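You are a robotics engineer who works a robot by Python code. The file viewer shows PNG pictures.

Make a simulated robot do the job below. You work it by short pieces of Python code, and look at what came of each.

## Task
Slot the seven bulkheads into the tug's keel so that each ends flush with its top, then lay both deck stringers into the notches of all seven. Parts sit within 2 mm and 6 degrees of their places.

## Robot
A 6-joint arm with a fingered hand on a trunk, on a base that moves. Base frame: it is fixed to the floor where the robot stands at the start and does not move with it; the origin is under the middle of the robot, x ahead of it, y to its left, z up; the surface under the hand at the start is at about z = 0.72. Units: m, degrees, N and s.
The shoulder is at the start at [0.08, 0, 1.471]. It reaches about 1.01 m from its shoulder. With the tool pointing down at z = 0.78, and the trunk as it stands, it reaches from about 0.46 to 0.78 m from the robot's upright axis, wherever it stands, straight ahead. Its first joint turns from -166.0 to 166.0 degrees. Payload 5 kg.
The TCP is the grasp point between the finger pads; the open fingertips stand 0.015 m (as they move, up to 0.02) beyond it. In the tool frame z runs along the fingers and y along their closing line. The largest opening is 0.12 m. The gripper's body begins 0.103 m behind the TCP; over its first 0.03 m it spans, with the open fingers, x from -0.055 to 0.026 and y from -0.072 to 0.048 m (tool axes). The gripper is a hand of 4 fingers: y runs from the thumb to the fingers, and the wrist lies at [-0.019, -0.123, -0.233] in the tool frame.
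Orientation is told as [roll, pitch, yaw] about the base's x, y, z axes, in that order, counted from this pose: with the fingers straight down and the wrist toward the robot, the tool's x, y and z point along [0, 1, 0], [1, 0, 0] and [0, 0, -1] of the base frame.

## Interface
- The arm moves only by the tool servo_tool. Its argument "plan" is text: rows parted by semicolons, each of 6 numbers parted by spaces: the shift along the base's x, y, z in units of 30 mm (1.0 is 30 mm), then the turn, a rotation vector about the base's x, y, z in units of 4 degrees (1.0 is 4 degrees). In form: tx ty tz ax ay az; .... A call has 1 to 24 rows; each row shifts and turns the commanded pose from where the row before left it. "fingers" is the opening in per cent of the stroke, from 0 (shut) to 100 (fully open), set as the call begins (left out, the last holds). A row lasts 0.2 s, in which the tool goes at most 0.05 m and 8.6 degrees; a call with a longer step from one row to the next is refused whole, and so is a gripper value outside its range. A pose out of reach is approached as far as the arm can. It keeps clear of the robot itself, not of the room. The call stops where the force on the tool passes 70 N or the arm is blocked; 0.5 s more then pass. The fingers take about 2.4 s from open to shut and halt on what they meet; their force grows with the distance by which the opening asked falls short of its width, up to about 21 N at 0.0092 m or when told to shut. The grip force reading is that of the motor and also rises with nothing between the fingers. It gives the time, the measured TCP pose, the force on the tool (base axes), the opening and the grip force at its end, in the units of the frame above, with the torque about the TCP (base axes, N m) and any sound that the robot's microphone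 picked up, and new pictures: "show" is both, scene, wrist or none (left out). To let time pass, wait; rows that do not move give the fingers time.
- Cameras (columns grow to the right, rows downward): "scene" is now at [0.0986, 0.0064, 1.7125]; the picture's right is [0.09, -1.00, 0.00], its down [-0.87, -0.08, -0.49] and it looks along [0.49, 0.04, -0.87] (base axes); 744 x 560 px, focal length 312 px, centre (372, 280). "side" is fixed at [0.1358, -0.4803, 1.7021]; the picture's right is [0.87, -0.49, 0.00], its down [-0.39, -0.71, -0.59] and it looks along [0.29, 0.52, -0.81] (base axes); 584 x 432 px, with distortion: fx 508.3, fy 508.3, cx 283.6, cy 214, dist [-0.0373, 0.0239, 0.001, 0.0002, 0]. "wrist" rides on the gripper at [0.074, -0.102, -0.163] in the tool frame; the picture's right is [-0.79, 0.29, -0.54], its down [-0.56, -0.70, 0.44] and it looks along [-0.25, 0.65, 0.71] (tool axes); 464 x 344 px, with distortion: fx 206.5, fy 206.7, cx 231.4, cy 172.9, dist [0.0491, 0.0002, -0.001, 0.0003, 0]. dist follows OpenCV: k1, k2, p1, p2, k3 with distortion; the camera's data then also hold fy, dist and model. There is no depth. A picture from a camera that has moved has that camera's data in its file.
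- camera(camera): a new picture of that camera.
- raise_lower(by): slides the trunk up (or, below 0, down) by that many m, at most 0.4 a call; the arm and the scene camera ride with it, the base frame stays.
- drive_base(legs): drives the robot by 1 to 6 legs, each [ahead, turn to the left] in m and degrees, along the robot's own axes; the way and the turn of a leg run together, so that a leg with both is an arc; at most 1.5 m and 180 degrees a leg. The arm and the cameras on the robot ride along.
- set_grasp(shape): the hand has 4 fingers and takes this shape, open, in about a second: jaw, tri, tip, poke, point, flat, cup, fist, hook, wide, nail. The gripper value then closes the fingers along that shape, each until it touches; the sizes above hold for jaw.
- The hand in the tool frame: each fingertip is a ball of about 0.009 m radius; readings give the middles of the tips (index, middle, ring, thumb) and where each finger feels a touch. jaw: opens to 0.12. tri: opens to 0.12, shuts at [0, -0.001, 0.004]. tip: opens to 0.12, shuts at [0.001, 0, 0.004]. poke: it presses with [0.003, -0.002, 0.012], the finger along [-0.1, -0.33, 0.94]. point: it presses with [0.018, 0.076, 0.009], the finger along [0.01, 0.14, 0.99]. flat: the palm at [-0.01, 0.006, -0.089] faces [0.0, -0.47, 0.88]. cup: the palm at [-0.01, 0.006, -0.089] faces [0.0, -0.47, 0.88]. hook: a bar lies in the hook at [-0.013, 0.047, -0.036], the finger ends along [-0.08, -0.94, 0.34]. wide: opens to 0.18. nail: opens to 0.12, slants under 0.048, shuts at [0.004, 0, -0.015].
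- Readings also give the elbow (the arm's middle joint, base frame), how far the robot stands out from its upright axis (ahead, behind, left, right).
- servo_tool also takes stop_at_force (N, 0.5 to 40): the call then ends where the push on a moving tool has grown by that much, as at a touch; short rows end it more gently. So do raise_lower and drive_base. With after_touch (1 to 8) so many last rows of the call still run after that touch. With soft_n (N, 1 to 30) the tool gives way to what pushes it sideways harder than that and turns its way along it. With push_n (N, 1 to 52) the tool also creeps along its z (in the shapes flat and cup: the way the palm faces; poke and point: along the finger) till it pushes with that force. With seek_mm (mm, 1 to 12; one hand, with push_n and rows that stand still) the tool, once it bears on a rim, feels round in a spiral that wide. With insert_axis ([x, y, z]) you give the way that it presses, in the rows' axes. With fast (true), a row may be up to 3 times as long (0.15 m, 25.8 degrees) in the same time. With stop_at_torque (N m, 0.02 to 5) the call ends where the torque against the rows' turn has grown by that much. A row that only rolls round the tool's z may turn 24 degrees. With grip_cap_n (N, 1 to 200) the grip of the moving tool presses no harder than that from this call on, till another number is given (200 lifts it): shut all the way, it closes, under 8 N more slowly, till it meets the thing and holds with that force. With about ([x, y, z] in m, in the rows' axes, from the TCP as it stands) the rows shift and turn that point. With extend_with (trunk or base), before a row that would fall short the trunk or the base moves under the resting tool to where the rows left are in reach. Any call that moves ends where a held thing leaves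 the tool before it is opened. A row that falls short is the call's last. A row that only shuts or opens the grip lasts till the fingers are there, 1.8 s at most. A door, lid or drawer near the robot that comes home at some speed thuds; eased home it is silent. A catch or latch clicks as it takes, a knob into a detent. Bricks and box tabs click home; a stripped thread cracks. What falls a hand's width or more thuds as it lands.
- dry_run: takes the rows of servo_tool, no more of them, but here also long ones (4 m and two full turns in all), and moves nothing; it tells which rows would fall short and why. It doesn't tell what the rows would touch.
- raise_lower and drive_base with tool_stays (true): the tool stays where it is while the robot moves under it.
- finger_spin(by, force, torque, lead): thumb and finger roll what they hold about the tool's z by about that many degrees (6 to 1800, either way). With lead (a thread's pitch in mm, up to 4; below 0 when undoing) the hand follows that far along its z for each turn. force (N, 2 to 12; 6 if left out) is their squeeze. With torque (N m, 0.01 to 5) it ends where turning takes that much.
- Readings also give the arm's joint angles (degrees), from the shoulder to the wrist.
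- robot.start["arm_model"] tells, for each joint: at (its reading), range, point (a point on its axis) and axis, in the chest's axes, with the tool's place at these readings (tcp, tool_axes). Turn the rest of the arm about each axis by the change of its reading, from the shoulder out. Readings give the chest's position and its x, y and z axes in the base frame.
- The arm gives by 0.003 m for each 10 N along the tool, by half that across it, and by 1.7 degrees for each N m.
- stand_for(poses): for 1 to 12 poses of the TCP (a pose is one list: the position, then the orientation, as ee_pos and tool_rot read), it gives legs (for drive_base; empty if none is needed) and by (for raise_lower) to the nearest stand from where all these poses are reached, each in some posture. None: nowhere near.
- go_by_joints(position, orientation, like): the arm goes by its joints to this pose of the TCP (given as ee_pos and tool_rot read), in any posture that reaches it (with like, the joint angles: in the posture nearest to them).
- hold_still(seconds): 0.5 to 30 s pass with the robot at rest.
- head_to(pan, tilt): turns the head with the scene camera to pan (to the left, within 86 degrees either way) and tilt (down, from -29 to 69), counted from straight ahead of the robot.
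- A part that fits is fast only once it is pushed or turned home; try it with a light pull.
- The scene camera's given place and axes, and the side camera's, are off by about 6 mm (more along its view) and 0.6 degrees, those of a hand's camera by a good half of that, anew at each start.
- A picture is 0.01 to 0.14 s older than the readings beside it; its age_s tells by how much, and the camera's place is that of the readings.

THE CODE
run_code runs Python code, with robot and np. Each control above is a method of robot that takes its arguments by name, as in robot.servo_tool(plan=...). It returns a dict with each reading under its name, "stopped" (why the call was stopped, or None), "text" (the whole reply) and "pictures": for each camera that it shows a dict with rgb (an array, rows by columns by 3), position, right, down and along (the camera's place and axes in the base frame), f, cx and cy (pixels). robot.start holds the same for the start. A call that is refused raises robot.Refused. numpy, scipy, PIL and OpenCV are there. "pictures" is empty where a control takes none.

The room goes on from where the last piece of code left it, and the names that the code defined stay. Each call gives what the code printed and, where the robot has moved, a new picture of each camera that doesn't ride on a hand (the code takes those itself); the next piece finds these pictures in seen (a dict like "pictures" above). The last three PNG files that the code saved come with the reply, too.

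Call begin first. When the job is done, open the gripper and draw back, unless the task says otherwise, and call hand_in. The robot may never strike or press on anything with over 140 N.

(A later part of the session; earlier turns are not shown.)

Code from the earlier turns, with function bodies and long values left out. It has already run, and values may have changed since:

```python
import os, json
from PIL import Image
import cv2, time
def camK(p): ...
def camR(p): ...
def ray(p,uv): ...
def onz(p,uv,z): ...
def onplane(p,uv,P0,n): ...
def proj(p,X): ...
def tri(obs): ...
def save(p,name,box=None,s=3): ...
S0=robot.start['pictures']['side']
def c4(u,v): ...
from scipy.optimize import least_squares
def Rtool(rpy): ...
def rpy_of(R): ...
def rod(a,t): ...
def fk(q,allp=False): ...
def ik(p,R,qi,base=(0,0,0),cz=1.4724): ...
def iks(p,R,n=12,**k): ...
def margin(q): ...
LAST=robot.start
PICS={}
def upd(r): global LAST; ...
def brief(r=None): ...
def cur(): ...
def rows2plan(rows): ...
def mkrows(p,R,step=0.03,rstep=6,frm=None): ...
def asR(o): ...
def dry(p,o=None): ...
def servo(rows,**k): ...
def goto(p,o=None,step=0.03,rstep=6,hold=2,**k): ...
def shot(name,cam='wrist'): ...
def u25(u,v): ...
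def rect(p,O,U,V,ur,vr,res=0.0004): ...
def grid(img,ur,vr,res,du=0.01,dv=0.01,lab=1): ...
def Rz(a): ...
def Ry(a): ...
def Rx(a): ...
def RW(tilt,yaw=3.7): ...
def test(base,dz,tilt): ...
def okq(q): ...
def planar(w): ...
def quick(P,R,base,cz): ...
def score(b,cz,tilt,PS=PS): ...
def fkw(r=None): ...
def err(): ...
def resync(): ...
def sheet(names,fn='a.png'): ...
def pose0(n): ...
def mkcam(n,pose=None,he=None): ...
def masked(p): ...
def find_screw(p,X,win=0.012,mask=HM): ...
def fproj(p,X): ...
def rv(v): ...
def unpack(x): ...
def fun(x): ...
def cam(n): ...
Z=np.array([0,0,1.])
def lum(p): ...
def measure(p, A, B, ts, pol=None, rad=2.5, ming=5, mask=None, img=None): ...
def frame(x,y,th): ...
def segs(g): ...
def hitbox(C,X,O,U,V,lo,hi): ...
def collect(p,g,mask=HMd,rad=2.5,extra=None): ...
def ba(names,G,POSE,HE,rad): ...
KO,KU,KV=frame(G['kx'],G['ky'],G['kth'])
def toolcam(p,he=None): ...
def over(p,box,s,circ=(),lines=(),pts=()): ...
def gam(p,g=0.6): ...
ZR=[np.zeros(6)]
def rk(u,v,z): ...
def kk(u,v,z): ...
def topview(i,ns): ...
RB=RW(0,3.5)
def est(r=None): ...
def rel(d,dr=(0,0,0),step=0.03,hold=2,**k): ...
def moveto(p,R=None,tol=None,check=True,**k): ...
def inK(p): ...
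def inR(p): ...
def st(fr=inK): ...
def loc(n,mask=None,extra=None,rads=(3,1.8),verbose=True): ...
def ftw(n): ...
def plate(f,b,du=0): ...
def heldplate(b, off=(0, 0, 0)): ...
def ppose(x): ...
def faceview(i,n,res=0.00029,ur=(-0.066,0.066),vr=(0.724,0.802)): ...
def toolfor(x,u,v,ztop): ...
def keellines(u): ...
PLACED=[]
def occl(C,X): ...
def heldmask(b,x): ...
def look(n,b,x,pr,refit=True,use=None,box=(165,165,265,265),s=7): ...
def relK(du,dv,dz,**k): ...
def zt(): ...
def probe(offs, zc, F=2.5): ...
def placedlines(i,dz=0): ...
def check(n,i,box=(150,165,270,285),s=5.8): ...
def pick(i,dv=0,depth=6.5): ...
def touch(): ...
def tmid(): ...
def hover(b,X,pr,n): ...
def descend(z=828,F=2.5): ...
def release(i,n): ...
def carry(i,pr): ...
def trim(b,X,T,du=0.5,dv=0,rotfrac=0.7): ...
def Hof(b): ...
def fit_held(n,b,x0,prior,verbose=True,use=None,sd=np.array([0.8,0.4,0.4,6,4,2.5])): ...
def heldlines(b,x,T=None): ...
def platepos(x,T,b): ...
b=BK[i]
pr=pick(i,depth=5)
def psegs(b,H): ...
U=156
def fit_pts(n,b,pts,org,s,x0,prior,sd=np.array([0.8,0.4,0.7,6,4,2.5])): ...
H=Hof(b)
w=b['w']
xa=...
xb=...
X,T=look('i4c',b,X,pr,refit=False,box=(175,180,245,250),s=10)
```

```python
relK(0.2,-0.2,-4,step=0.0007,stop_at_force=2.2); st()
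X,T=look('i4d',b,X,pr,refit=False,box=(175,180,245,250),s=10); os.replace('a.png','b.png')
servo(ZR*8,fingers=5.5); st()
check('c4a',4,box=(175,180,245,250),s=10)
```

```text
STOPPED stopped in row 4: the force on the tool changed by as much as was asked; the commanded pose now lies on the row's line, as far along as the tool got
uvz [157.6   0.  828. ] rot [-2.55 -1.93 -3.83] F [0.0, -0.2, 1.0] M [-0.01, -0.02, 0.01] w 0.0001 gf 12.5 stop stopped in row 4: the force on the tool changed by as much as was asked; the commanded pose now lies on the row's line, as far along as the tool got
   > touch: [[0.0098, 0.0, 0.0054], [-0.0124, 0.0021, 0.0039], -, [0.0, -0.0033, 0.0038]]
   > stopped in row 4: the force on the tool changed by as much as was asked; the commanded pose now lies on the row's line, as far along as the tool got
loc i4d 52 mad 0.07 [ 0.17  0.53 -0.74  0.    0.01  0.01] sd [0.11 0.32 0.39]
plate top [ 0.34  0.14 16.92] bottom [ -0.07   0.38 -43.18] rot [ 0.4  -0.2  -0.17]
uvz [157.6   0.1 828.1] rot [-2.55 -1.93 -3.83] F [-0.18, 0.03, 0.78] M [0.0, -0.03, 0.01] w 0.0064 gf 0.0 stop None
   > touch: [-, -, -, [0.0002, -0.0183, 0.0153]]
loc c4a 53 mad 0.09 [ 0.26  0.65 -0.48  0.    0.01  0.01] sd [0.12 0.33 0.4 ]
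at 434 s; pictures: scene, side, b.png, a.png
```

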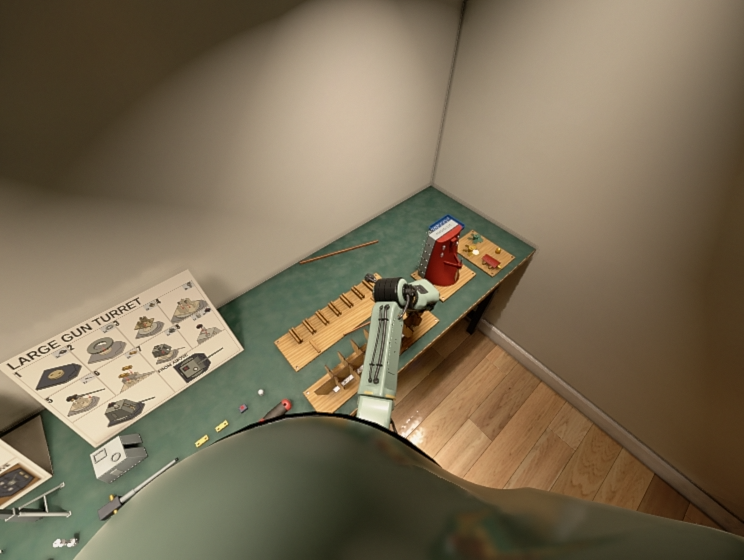

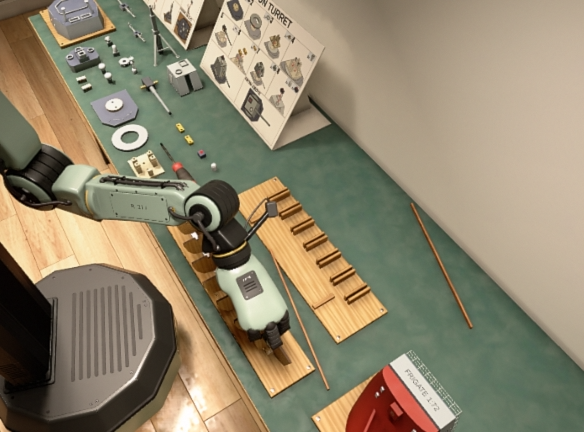

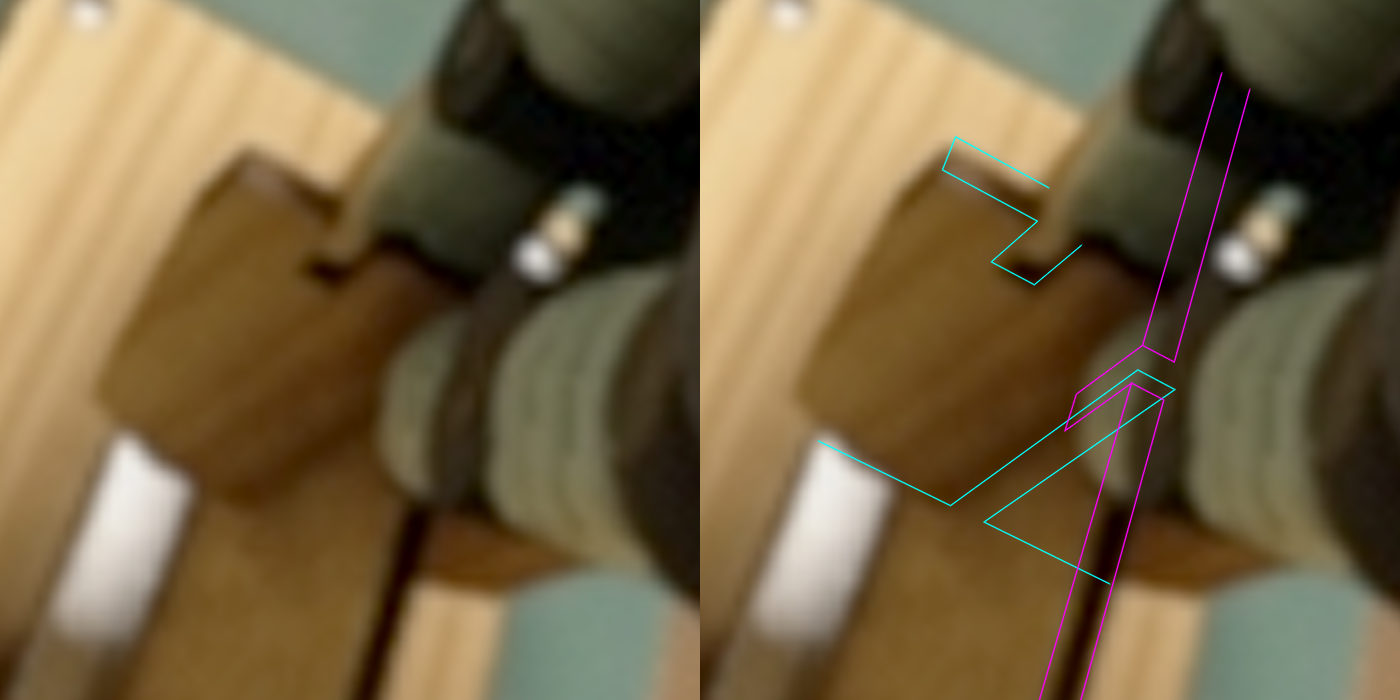

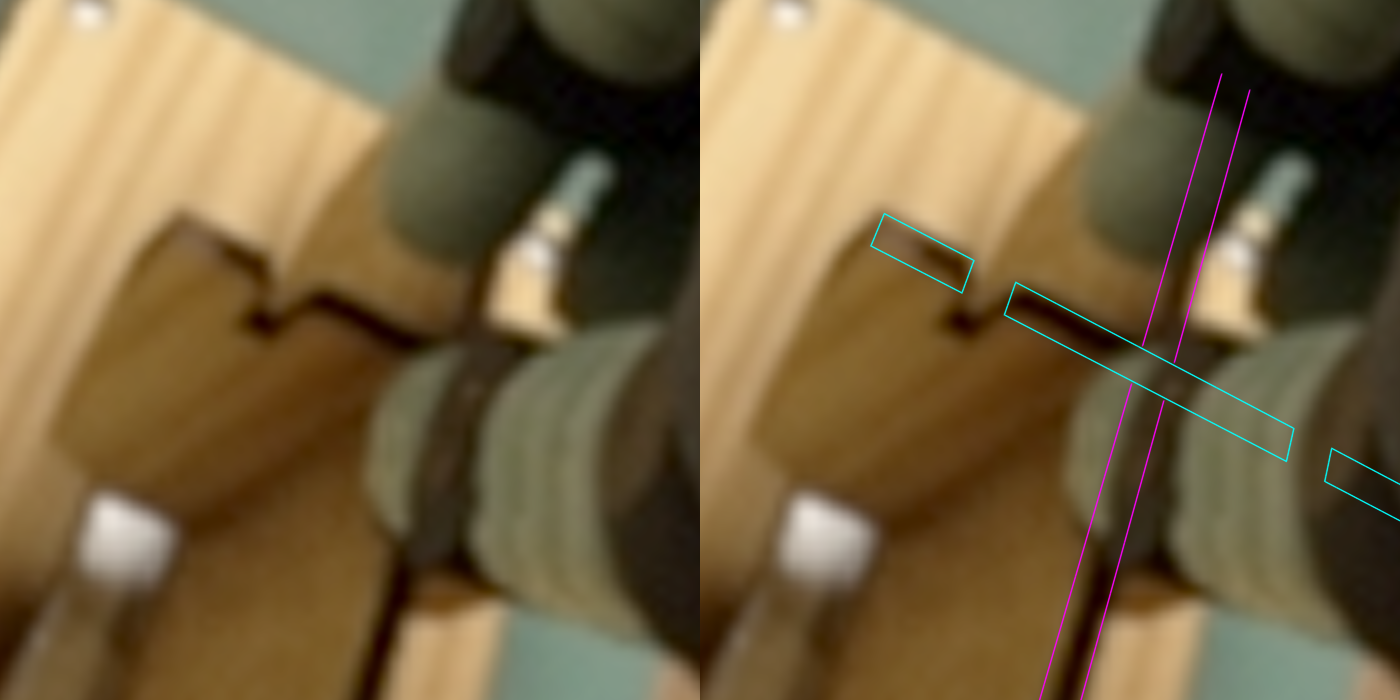

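```python
PLACED.append(4)
relK(0,0,35,step=0.008)
for k,(u,v,z) in enumerate([(170,40,860),(190,110,850),(120,110,850),(40,110,850),(-40,110,850),(-120,110,850)]):
    moveto(kk(u,v,z),RB,hold=3); shot('s%d'%k); loc('s%d'%k,extra=occl)
sheet(['s%d'%k for k in range(6)])
```

```text
loc s0 51 mad 0.09 [-1.22  1.15 -1.3   0.01  0.02  0.01] sd [0.16 0.31 0.42]
loc s1 43 mad 0.13 [ 0.97  1.84  2.85  0.01 -0.01 -0.01] sd [0.26 0.34 0.54]
loc s2 44 mad 0.13 [ 0.73  2.52  3.09  0.01 -0.01 -0.01] sd [0.23 0.52 0.6 ]
loc s3 36 mad 0.22 [ 0.67  1.85  1.86  0.01 -0.01 -0.02] sd [0.27 1.87 0.74]
loc s4 43 mad 0.12 [ 0.75  0.8   0.81  0.01 -0.   -0.01] sd [0.24 1.2  0.59]
loc s5 66 mad 0.16 [ 0.27  0.3  -1.19  0.01 -0.    0.  ] sd [0.16 0.12 0.41]
at 443 s; pictures: scene, side, a.png
```

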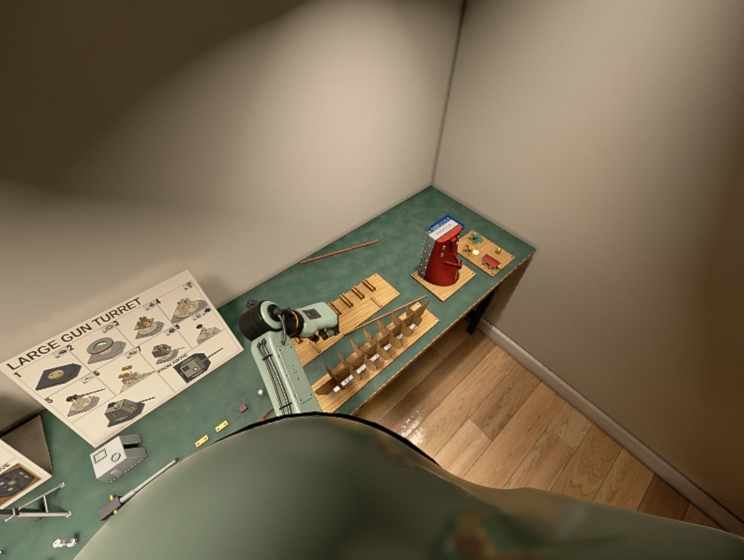

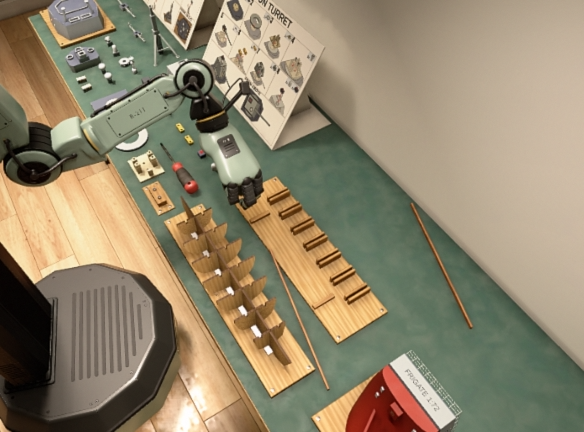

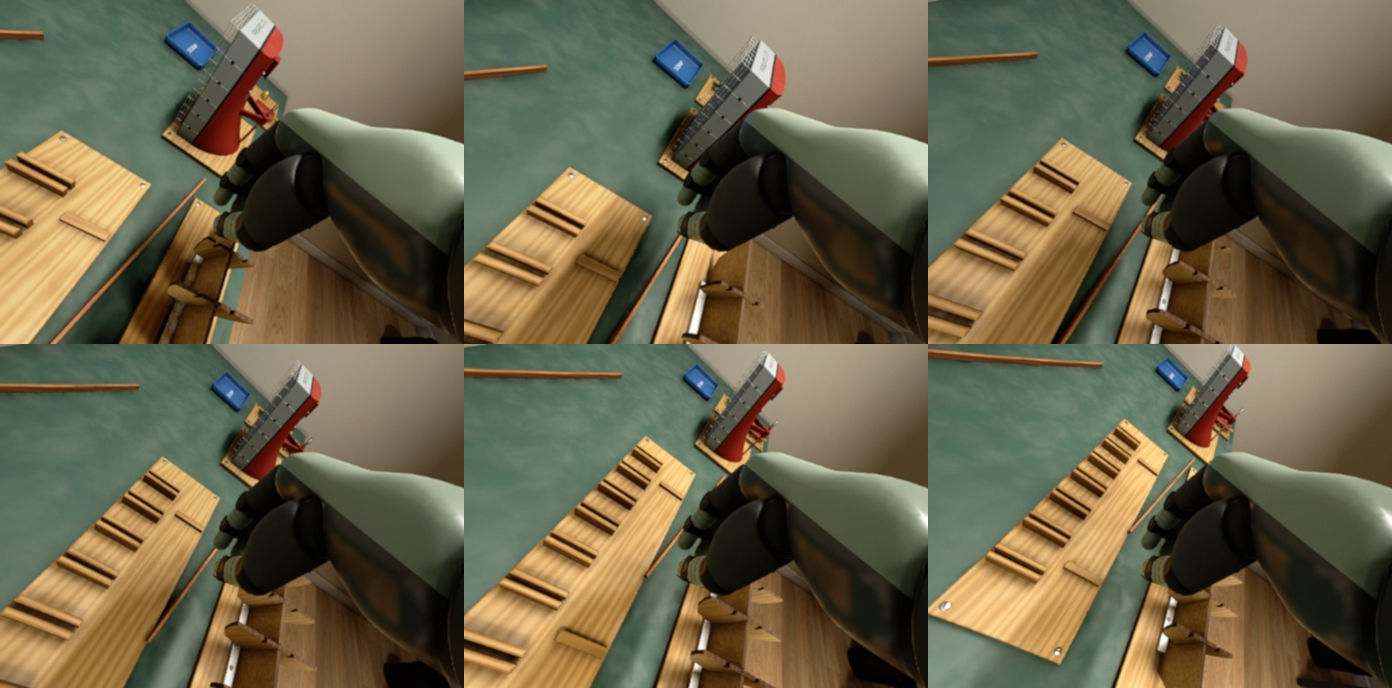

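```python
def crops(X,ns,r=14,s=8,lines=()):
    out=[]
    for n in ns:
        p=gam(cam(n),0.8); uv=fproj(p,X)[0]; x0,y0=int(uv[0])-r,int(uv[1])-r
        im=over(p,(x0,y0,x0+2*r,y0+2*r),s,lines=lines); cv2.putText(im,'%s %d,%d'%(n,x0,y0),(2,12),0,0.45,(255,255,0)); out.append(im)
    return np.hstack(out)
A1=np.array([0.408,0.072,0.730]); B1=np.array([0.361,-0.252,0.725])
A2=np.array([0.772,0.025,0.725]); B2=np.array([0.683,-0.29,0.725])
Image.fromarray(np.vstack([crops(A1,['t6','t7','t5','r3','s3','r10']),crops(B1,['k4','t5','r7','r8','r9','s0']),crops(A2,['k6','t5','t6','r0','r1','r2']),crops(B2,['t7','t8','r4','r6','s1','r8'])])).save('a.png')
```

```text
at 443 s; pictures: a.png
```

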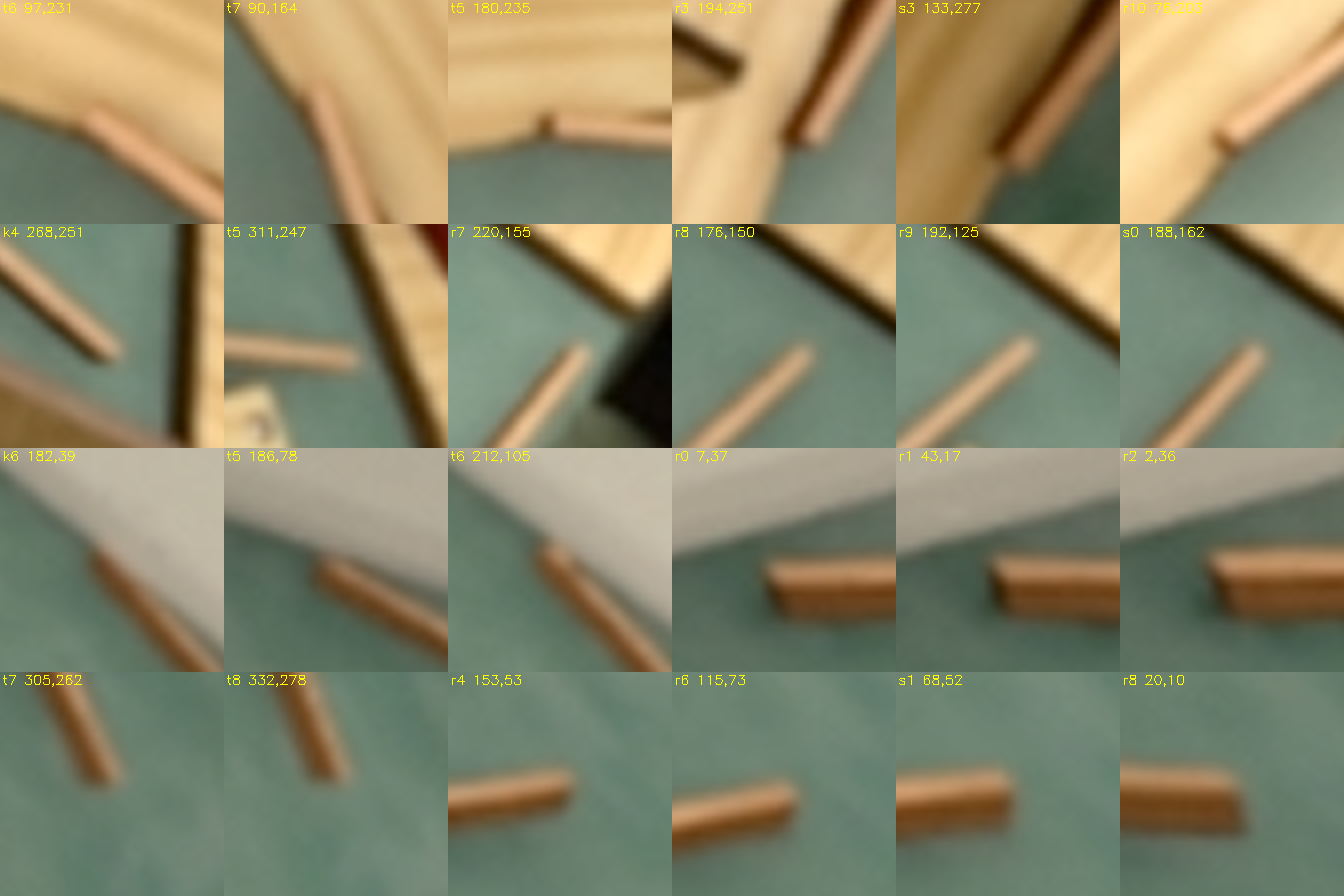

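```python
def T3(L): 
    X,res=tri([(cam(n),(x0+(u%224)/8,y0+(v%224)/8)) for n,x0,y0,u,v in L]); print(X,np.abs(res).max()); return X
A1=T3([('t6',97,231,85,114),('t7',90,164,313,92),('t5',180,235,552,123),('r3',194,251,815,143),('s3',133,277,1022,166),('r10',76,202,1226,138)])
B1=T3([('k4',268,251,117,355),('t5',311,247,357,358),('r7',220,155,586,347),('r8',176,150,809,349),('r9',192,125,1031,342),('s0',188,162,1261,348)])
A2=T3([('k6',182,39,103,549),('t5',186,78,331,564),('t6',212,105,552,548),('r0',7,37,772,571),('r1',43,17,997,567),('r2',2,36,1215,563)])
B2=T3([('t7',305,262,116,781),('t8',332,278,345,779),('r4',153,53,572,778),('r6',115,73,792,789),('s1',68,52,1006,778),('r8',20,10,1232,775)])
print(np.linalg.norm(A1-B1),np.linalg.norm(A2-B2),inK(A1),inK(B1))
def boxlines(A,B,w,h):
    u=(B-A)/np.linalg.norm(B-A); s=np.cross(Z,u); s/=np.linalg.norm(s); dn=-np.cross(u,s); L=[]
    for sg in(-1,1):
        L.append(([A+sg*s*w/2,B+sg*s*w/2],(0,255,255))); L.append(([A+sg*s*w/2+dn*h,B+sg*s*w/2+dn*h],(255,0,255)))
    for E in(A,B): L.append(([E+s*w/2,E-s*w/2,E-s*w/2+dn*h,E+s*w/2+dn*h,E+s*w/2],(0,255,255)))
    return L
l1=boxlines(A1,B1,0.005,0.008); l2=boxlines(A2,B2,0.005,0.008)
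Image.fromarray(np.vstack([crops(A1,['t6','t7','t5','r3','s3','r10'],lines=l1),crops(B1,['k4','t5','r7','r8','r9','s0'],lines=l1),crops(A2,['k6','t5','t6','r0','r1','r2'],lines=l2),crops(B2,['t7','t8','r4','r6','s1','r8'],lines=l2)])).save('a.png')
```

```text
[0.4055 0.0763 0.7361] 1.6
[ 0.3565 -0.2505  0.7292] 0.4
[0.7698 0.0298 0.7279] 0.4
[ 0.681  -0.287   0.7294] 1.0
0.33048511669415714 0.3289702518418649 [-37.5599 118.177  736.0818] [285.6287  49.4544 729.2421]
at 443 s; pictures: a.png
```

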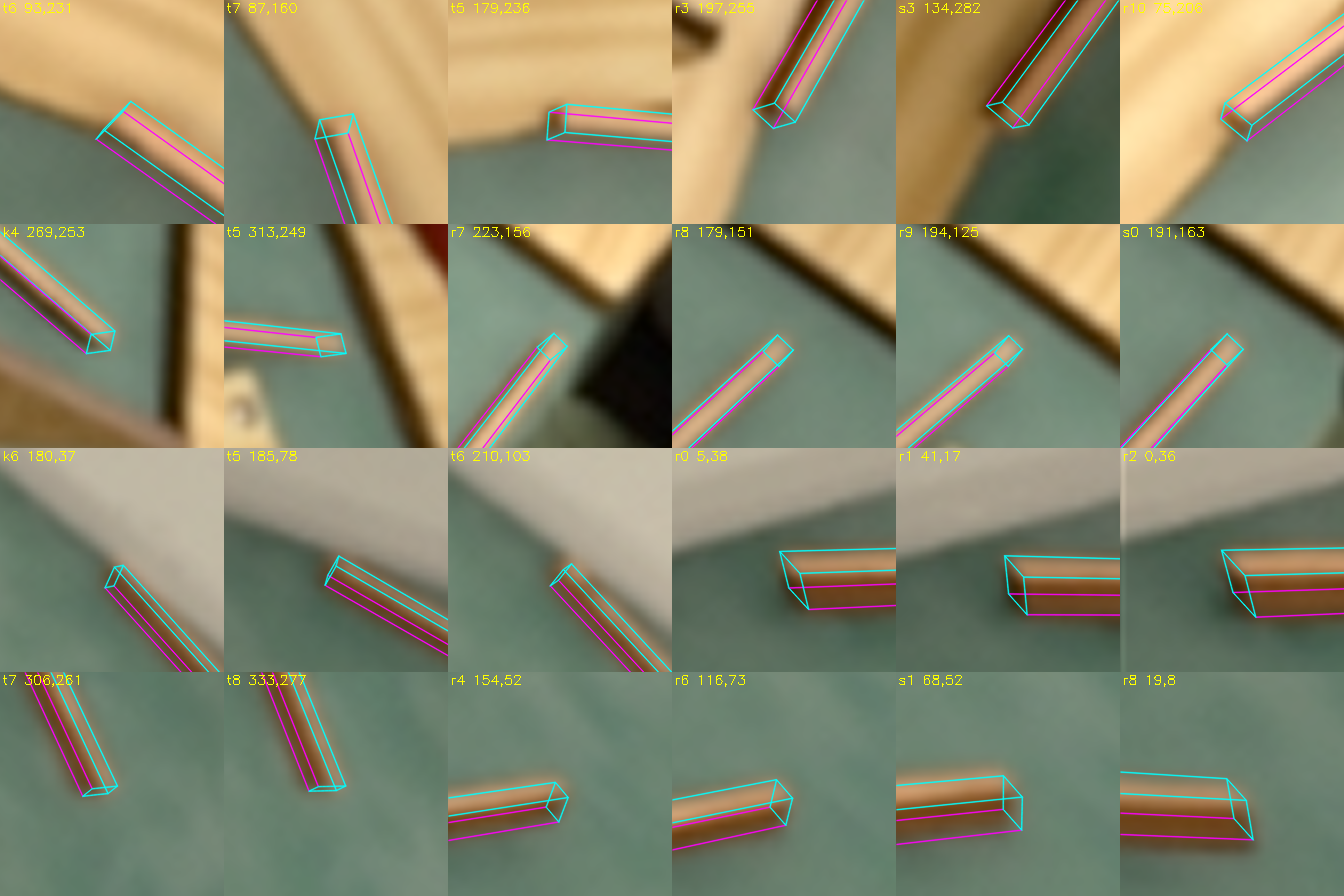

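```python
moveto([0.40,0.08,0.95],RB)
moveto([0.40,0.02,0.98],[0,0,-20])
r=upd(robot.set_grasp(shape='nail'))
for f,n in ((40,10),(20,6),(13,5),(5,5)):
    r=servo(ZR*n,fingers=f); print(f,r['grip_width'],(np.array(r['fingertips'])*1000).round(1).tolist())
SC=np.array(S0['position'])
def Rface(p,el):
    d=SC-np.array(p); az=np.degrees(np.arctan2(-d[0],-d[1])); return Rz(-az)@Rx(-el)@Rtool([0,0,0])
for el in (30,45): print(el,rpy_of(Rface([0.38,-0.02,1.0],el)),dry([0.38,-0.02,1.0],Rface([0.38,-0.02,1.0],el)))
shot('n0'); save(gam(PICS['n0'],0.7),'w.png',box=(150,110,350,280),s=5)
```

```text
40 0.0483 [[2.0, 33.3, -14.9], [-10.9, -5.4, -54.7], [-33.0, -7.8, -65.3], [2.5, -34.1, -15.7]]
20 0.0252 [[4.1, 21.3, -15.1], [-10.9, -4.8, -55.4], [-34.2, -7.7, -66.2], [2.6, -21.8, -17.3]]
13 0.0154 [[4.6, 18.3, -14.0], [-11.4, -4.0, -55.3], [-33.4, -8.2, -65.0], [3.1, -17.6, -16.1]]
5 0.0058 [[4.7, 14.1, -13.9], [-12.2, -4.4, -56.1], [-33.4, -8.2, -65.0], [2.6, -13.4, -16.5]]
30 [-30.      0.    -27.947] every row is in reach
fingertips at the last pose, as now bent (base frame): [[0.397, -0.016, 1.008], [0.385, -0.003, 1.053], [0.375, -0.013, 1.071], [0.373, -0.004, 1.011]]
45 [-45.      0.    -27.947] every row is in reach
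fingertips at the last pose, as now bent (base frame): [[0.398, -0.014, 1.005], [0.391, 0.01, 1.047], [0.383, 0.004, 1.068], [0.375, -0.002, 1.008]]
at 459 s; pictures: scene, side, w.png
```

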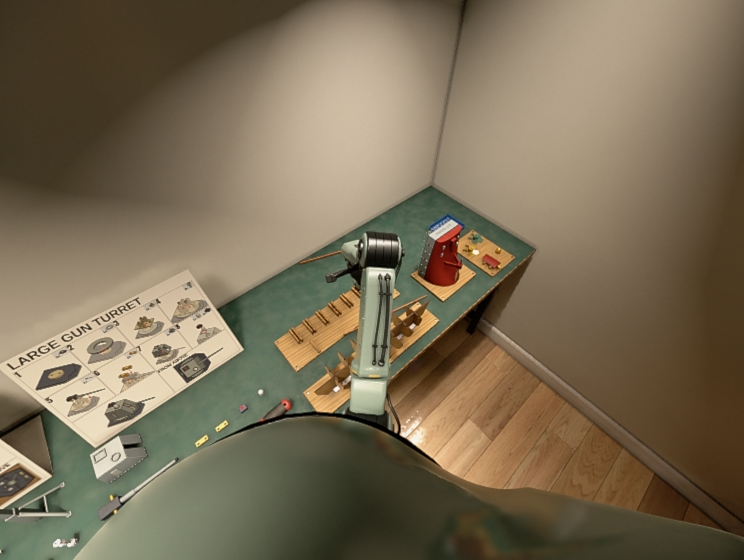

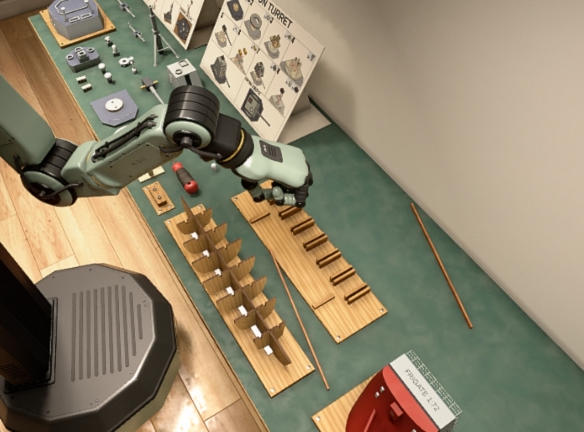

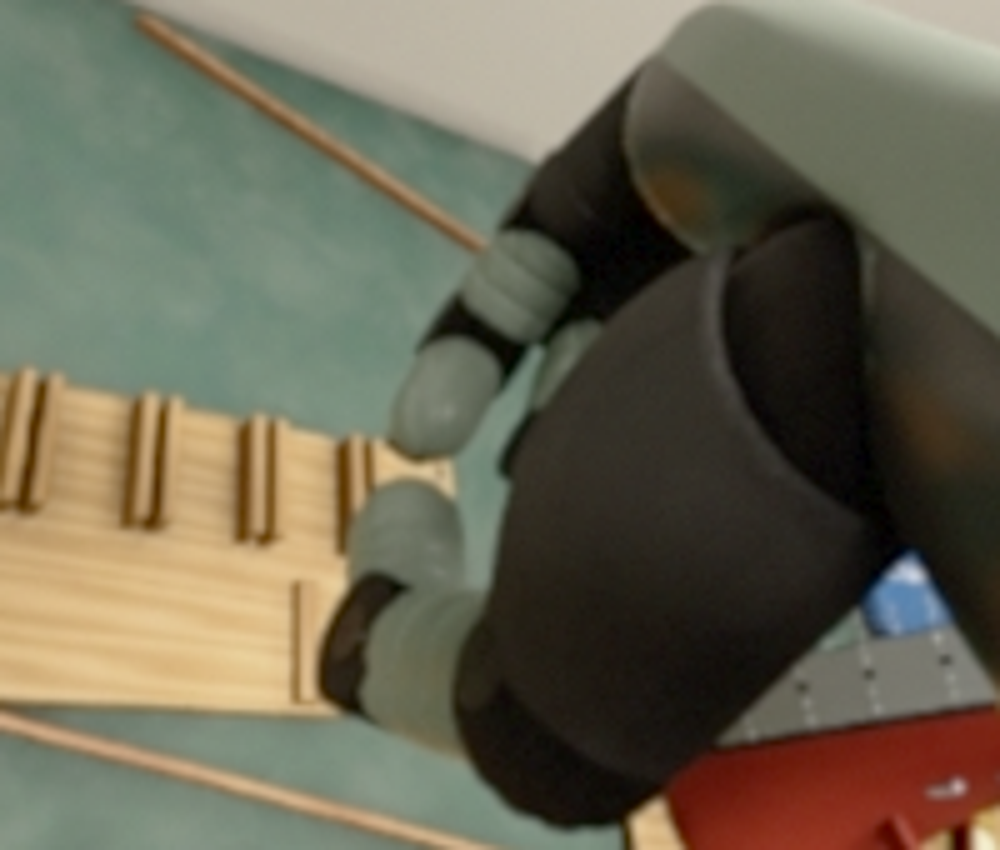

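```python
pp=[0.36,-0.08,1.08]; d=SC-np.array(pp); el=np.degrees(np.arcsin(d[2]/np.linalg.norm(d))); print(el)
moveto([0.38,-0.02,1.04],None)
moveto(pp,Rface(pp,el),hold=4); brief()
def profile(n):
    p=shot(n,'side'); t,R=est(); ur=(-0.11,0.08); vr=(-0.03,0.16); res=0.00028
    im=grid(rect(gam(p,0.7),t,R[:,1],-R[:,2],ur,vr,res),ur,vr,res,0.01,0.01,2).copy()
    for q in np.array(LAST['fingertips'])[[0,3]]: cv2.circle(im,(int((q[1]-ur[0])/res),int((vr[1]+q[2])/res)),int(0.009/res),(255,0,0))
    return im
a=profile('pn')
upd(robot.set_grasp(shape='tri')); servo(ZR*14,fingers=4); c=profile('pt')
Image.fromarray(np.hstack([a,c])).save('a.png')
```

```text
53.5906119317995
t 462.7 p [0.3604, -0.0775, 1.0782] rpy [-53.2, 0.2, -29.5] F [0.3, 0.8, -0.1] M [0.0, 0.0, 0.02] w 0.0059 gf 0.1 stop None q [12.9, 19.1, 0.0, 115.4, -40.5, -85.2, -34.2]
   > mean force: [-0.06, -0.19, 0.03]
   > joints allow a turn about the tool's z of: [120.0, -50.0]
at 469 s; pictures: scene, side, a.png
```

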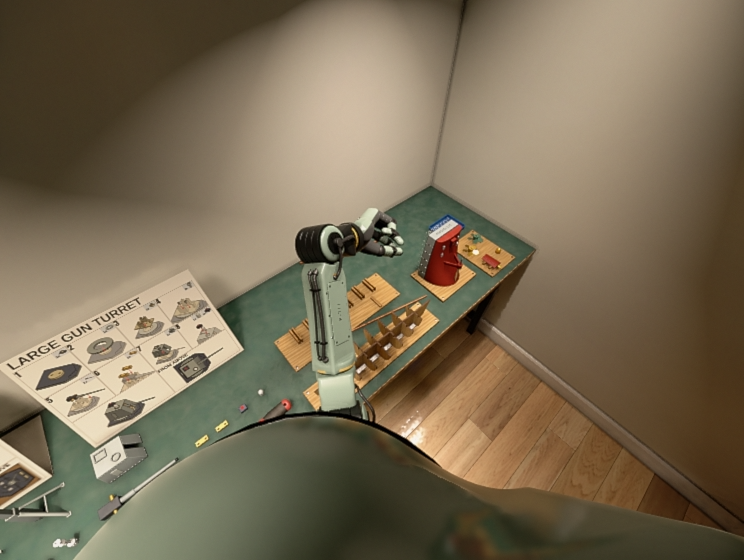

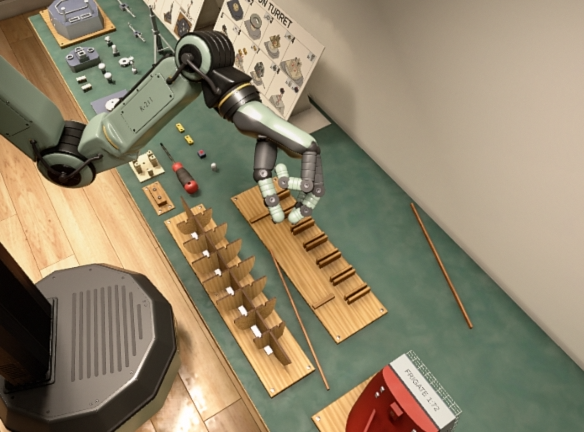

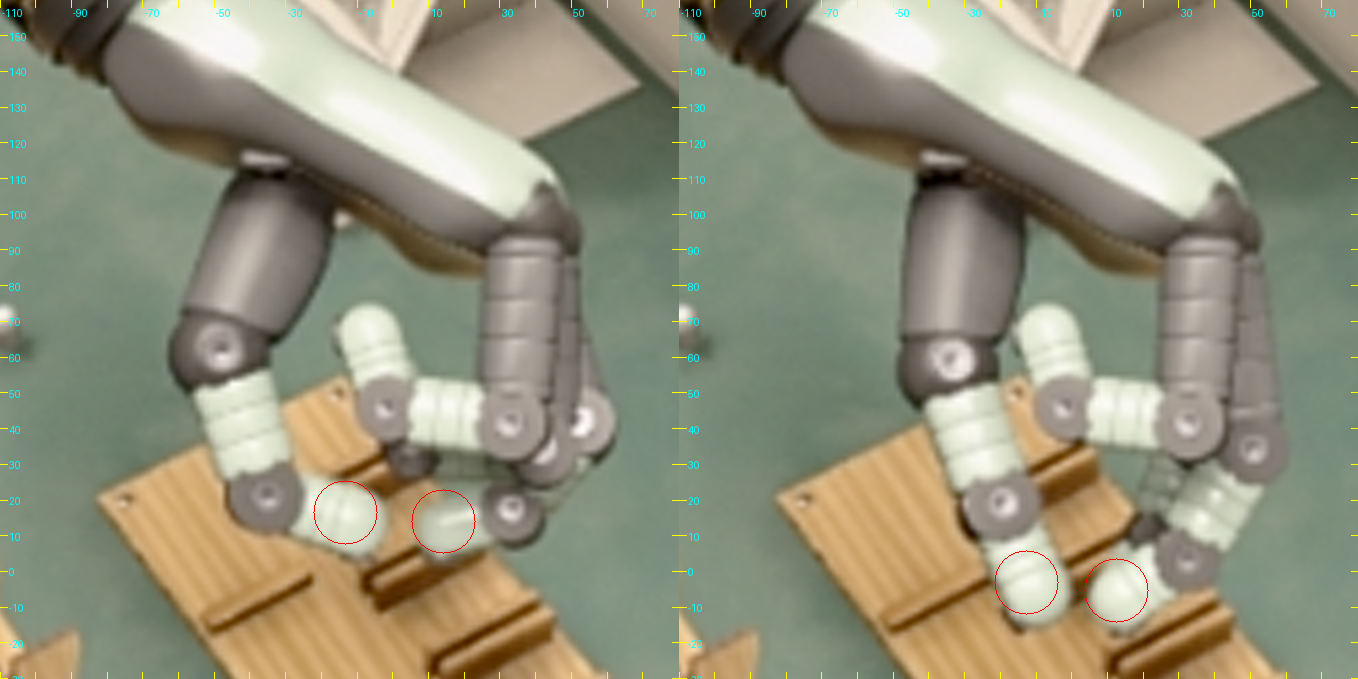

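```python
RS=Rtool([0,0,3.5])
moveto([0.39,0.0,1.0],RS); brief()
for k,u in enumerate((200,130,60,-10,-60)):
    moveto(kk(u,107,900) if k==0 else kk(u,107,840),RS)
    if k==0: moveto(kk(u,107,840),RS)
    servo(ZR*2); n='v%d'%k; shot(n); loc(n,extra=occl)
ur=(-0.175,0.175); vr=(-0.032,0.032); res=0.00025
ims=[]
for k in range(5):
    im=grid(rect(gam(cam('v%d'%k),0.75),kk(0,0,810),KU,KV,ur,vr,res),ur,vr,res,0.026,0.01,2).copy()
    for y in (-.023,-.017,-.002,.002,.017,.023): im[int((vr[1]-y)/res),::8]=(0,255,255)
    ims.append(im)
Image.fromarray(np.vstack(ims)).save('a.png')
```

```text
t 471.4 p [0.3886, 0.0007, 0.9994] rpy [0.1, -0.4, 3.6] F [0.2, 0.3, 0.0] M [-0.01, -0.03, -0.04] w 0.0052 gf 0.0 stop None q [34.2, 24.1, 0.0, 106.4, 30.3, -104.2, -39.2]
   > mean force: [0.25, 0.15, -0.24]
   > joints allow a turn about the tool's z of: [110.0, -30.0]
loc v0 44 mad 0.13 [ 0.17  1.56 -1.18  0.    0.    0.  ] sd [0.13 0.27 0.39]
loc v1 48 mad 0.15 [ 0.35  0.23 -0.86  0.   -0.   -0.  ] sd [0.12 0.38 0.35]
loc v2 54 mad 0.11 [ 0.42  0.26  0.02  0.02 -0.   -0.04] sd [0.11 0.28 0.22]
loc v3 65 mad 0.13 [ 0.1   0.26 -0.82  0.    0.01  0.  ] sd [0.11 0.21 0.21]
loc v4 70 mad 0.11 [ 0.59  1.12 -0.79  0.01  0.01  0.01] sd [0.12 0.21 0.26]
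at 482 s; pictures: scene, side, a.png
```

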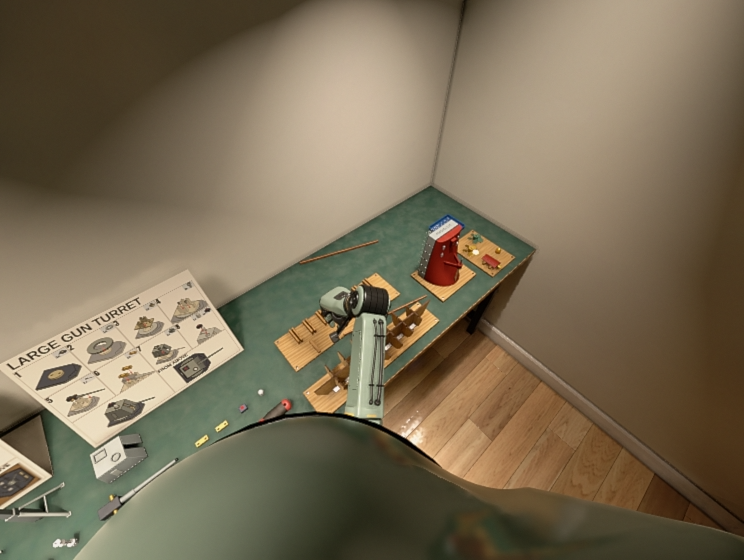

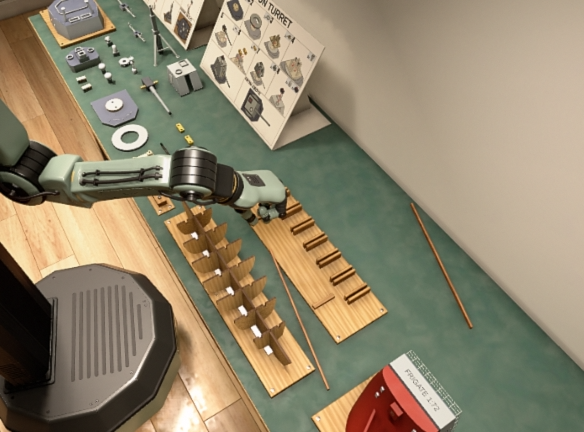

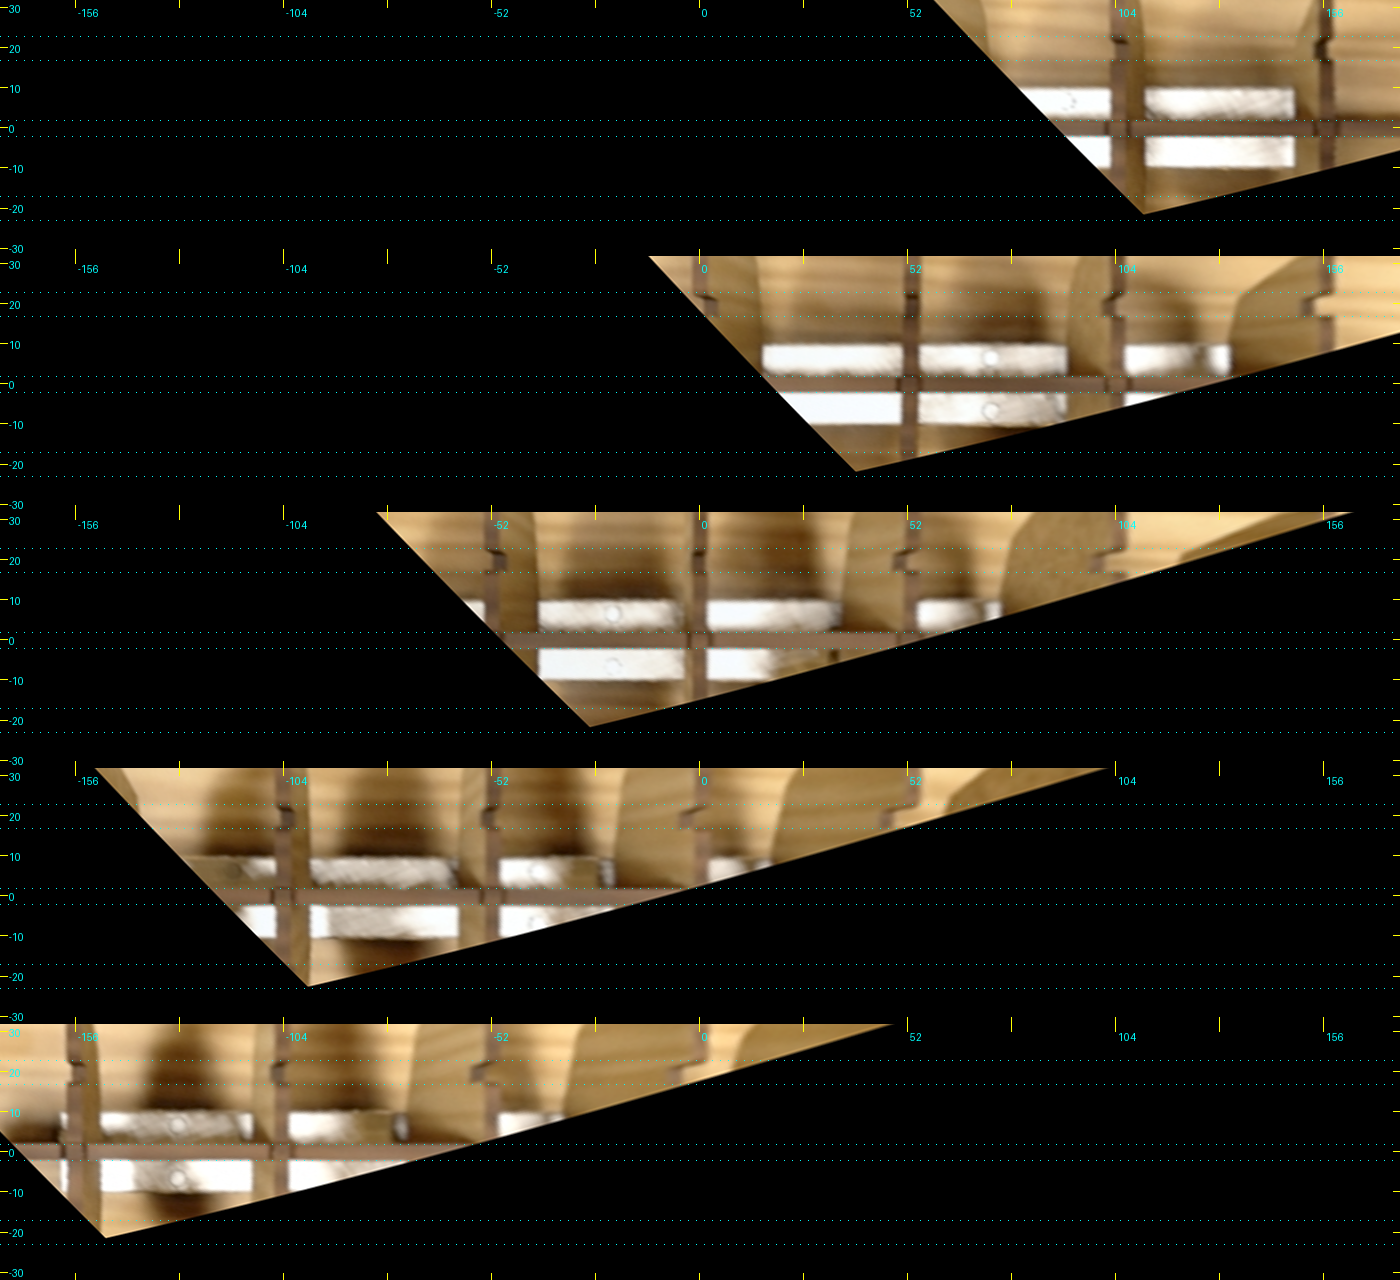

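```python
def sframe(A,B):
    x=(A-B)/np.linalg.norm(A-B); y=np.cross(x,Z); y/=np.linalg.norm(y); return np.c_[x,y,np.cross(x,y)]
R1s=sframe(A1,B1); print(rpy_of(R1s))
C1=(A1+B1)/2; Gp=C1-R1s[:,0]*0.012; print(inK(C1),inK(Gp))
moveto(Gp+[0,0,0.125],R1s,fingers=12)
moveto(Gp+[0,0,0.06],R1s,step=0.012,stop_at_force=4); moveto(Gp+[0,0,0.030],R1s,step=0.008,stop_at_force=4); st()
shot('h1a'); T=loc('h1a',extra=occl); print((T[1].T@(Gp-T[0])*1000).round(1))
p=gam(cam('h1a'),0.7)
Image.fromarray(over(p,(20,60,464,344),3.1,lines=boxlines(A1,B1,0.005,0.01)[:4:2])).save('a.png')
```

```text
[ 1.1859  0.     -8.5175]
[124.0344  83.8157 732.662 ] [135.7694  81.3204 732.4136]
uvz [135.8  81.7 762.9] rot [ 0.59 -1.08 78.03] F [0.27, -0.27, -0.12] M [0.02, -0.01, 0.0] w 0.0141 gf 0.0 stop None
loc h1a 31 mad 0.21 [-0.18 -0.01 -0.25 -0.    0.12 -0.01] sd [0.1  0.6  0.32]
[-0.6 -0.3 30.2]
at 488 s; pictures: scene, side, a.png
```

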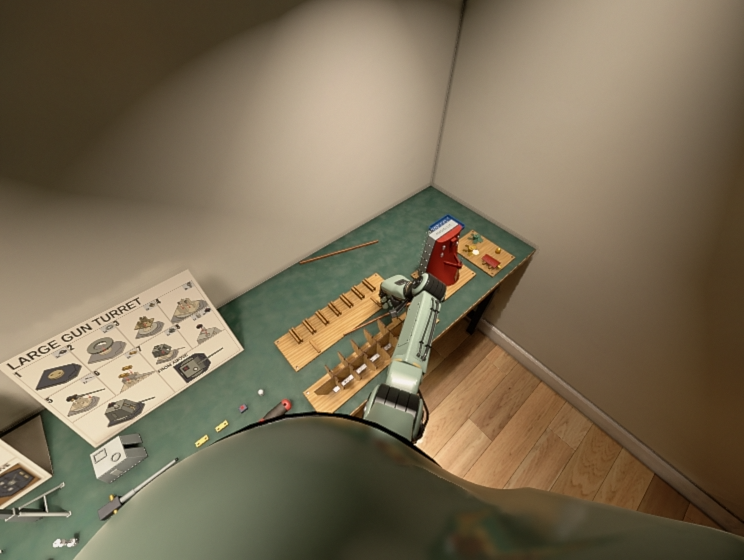

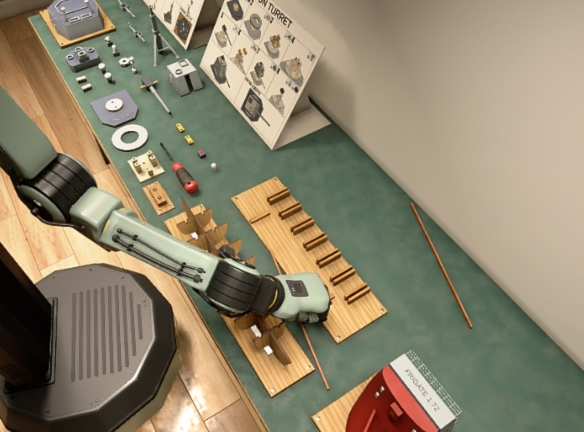

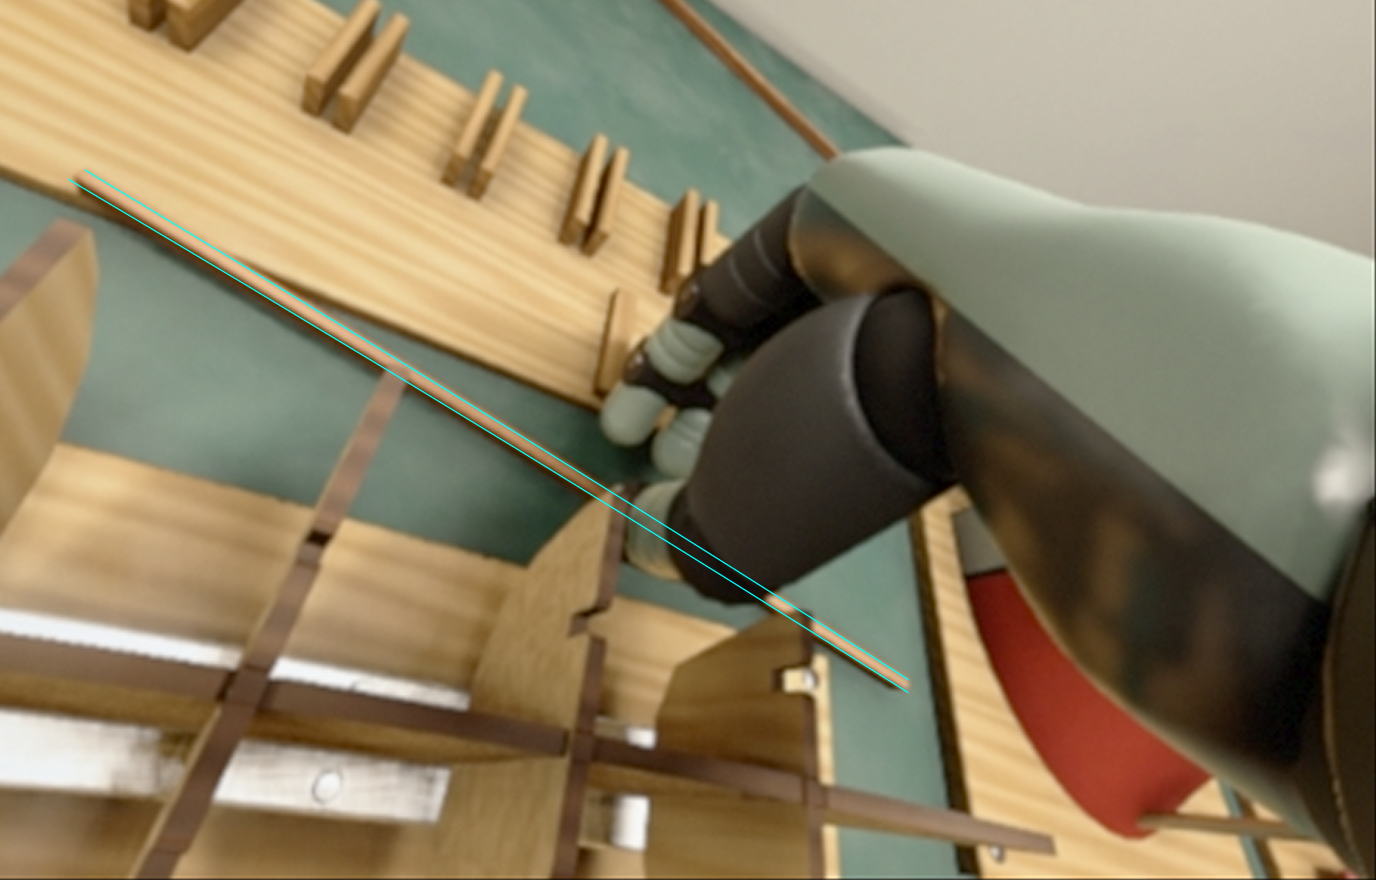

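```python
moveto(Gp+[0,0,0.010],R1s,step=0.005,stop_at_force=3); st()
if not LAST['stopped']:
    rel([0,0,-0.008],step=0.0007,stop_at_force=2.2); st()
servo(ZR*4); st(); print(np.array(LAST['fingertips'])*1000)
shot('h1b'); T=loc('h1b',extra=occl); print(T[0],(T[1].T@(Gp-T[0])*1000).round(1))
p=gam(cam('h1b'),0.7)
Image.fromarray(np.hstack([over(p,(170,165,270,265),7),over(p,(170,165,270,265),7,lines=boxlines(A1,B1,0.005,0.01)[:4])])).save('a.png')
```

```text
uvz [136.6  81.3 743.4] rot [ 0.43 -1.12 77.94] F [0.0, -0.18, 0.51] M [0.05, -0.01, -0.02] w 0.0141 gf 0.0 stop None
uvz [136.   80.9 735.3] rot [ 0.6  -1.12 77.99] F [-0.34, -0.21, 0.58] M [0.0, 0.03, -0.02] w 0.0141 gf 0.2 stop None
   > touch: [-, -, -, [0.0044, -0.0216, 0.0144]]
uvz [136.4  80.8 735.9] rot [ 0.5  -1.01 78.  ] F [-0.17, -0.24, 0.81] M [-0.04, 0.02, 0.01] w 0.0122 gf 0.1 stop None
   > touch: [-, -, -, [0.0039, -0.0207, 0.0157]]
[[ 10.7  15.9   4.1]
 [-11.5  16.    4.8]
 [-33.4  -8.2 -65. ]
 [ -0.3 -16.8   3.9]]
loc h1b 24 mad 0.18 [ 0.25  0.01 -0.36 -0.01  0.07 -0.01] sd [0.12 0.6  0.31]
[ 0.379  -0.0996  0.7356] [0.6 0.1 3.2]
at 494 s; pictures: scene, side, a.png
```

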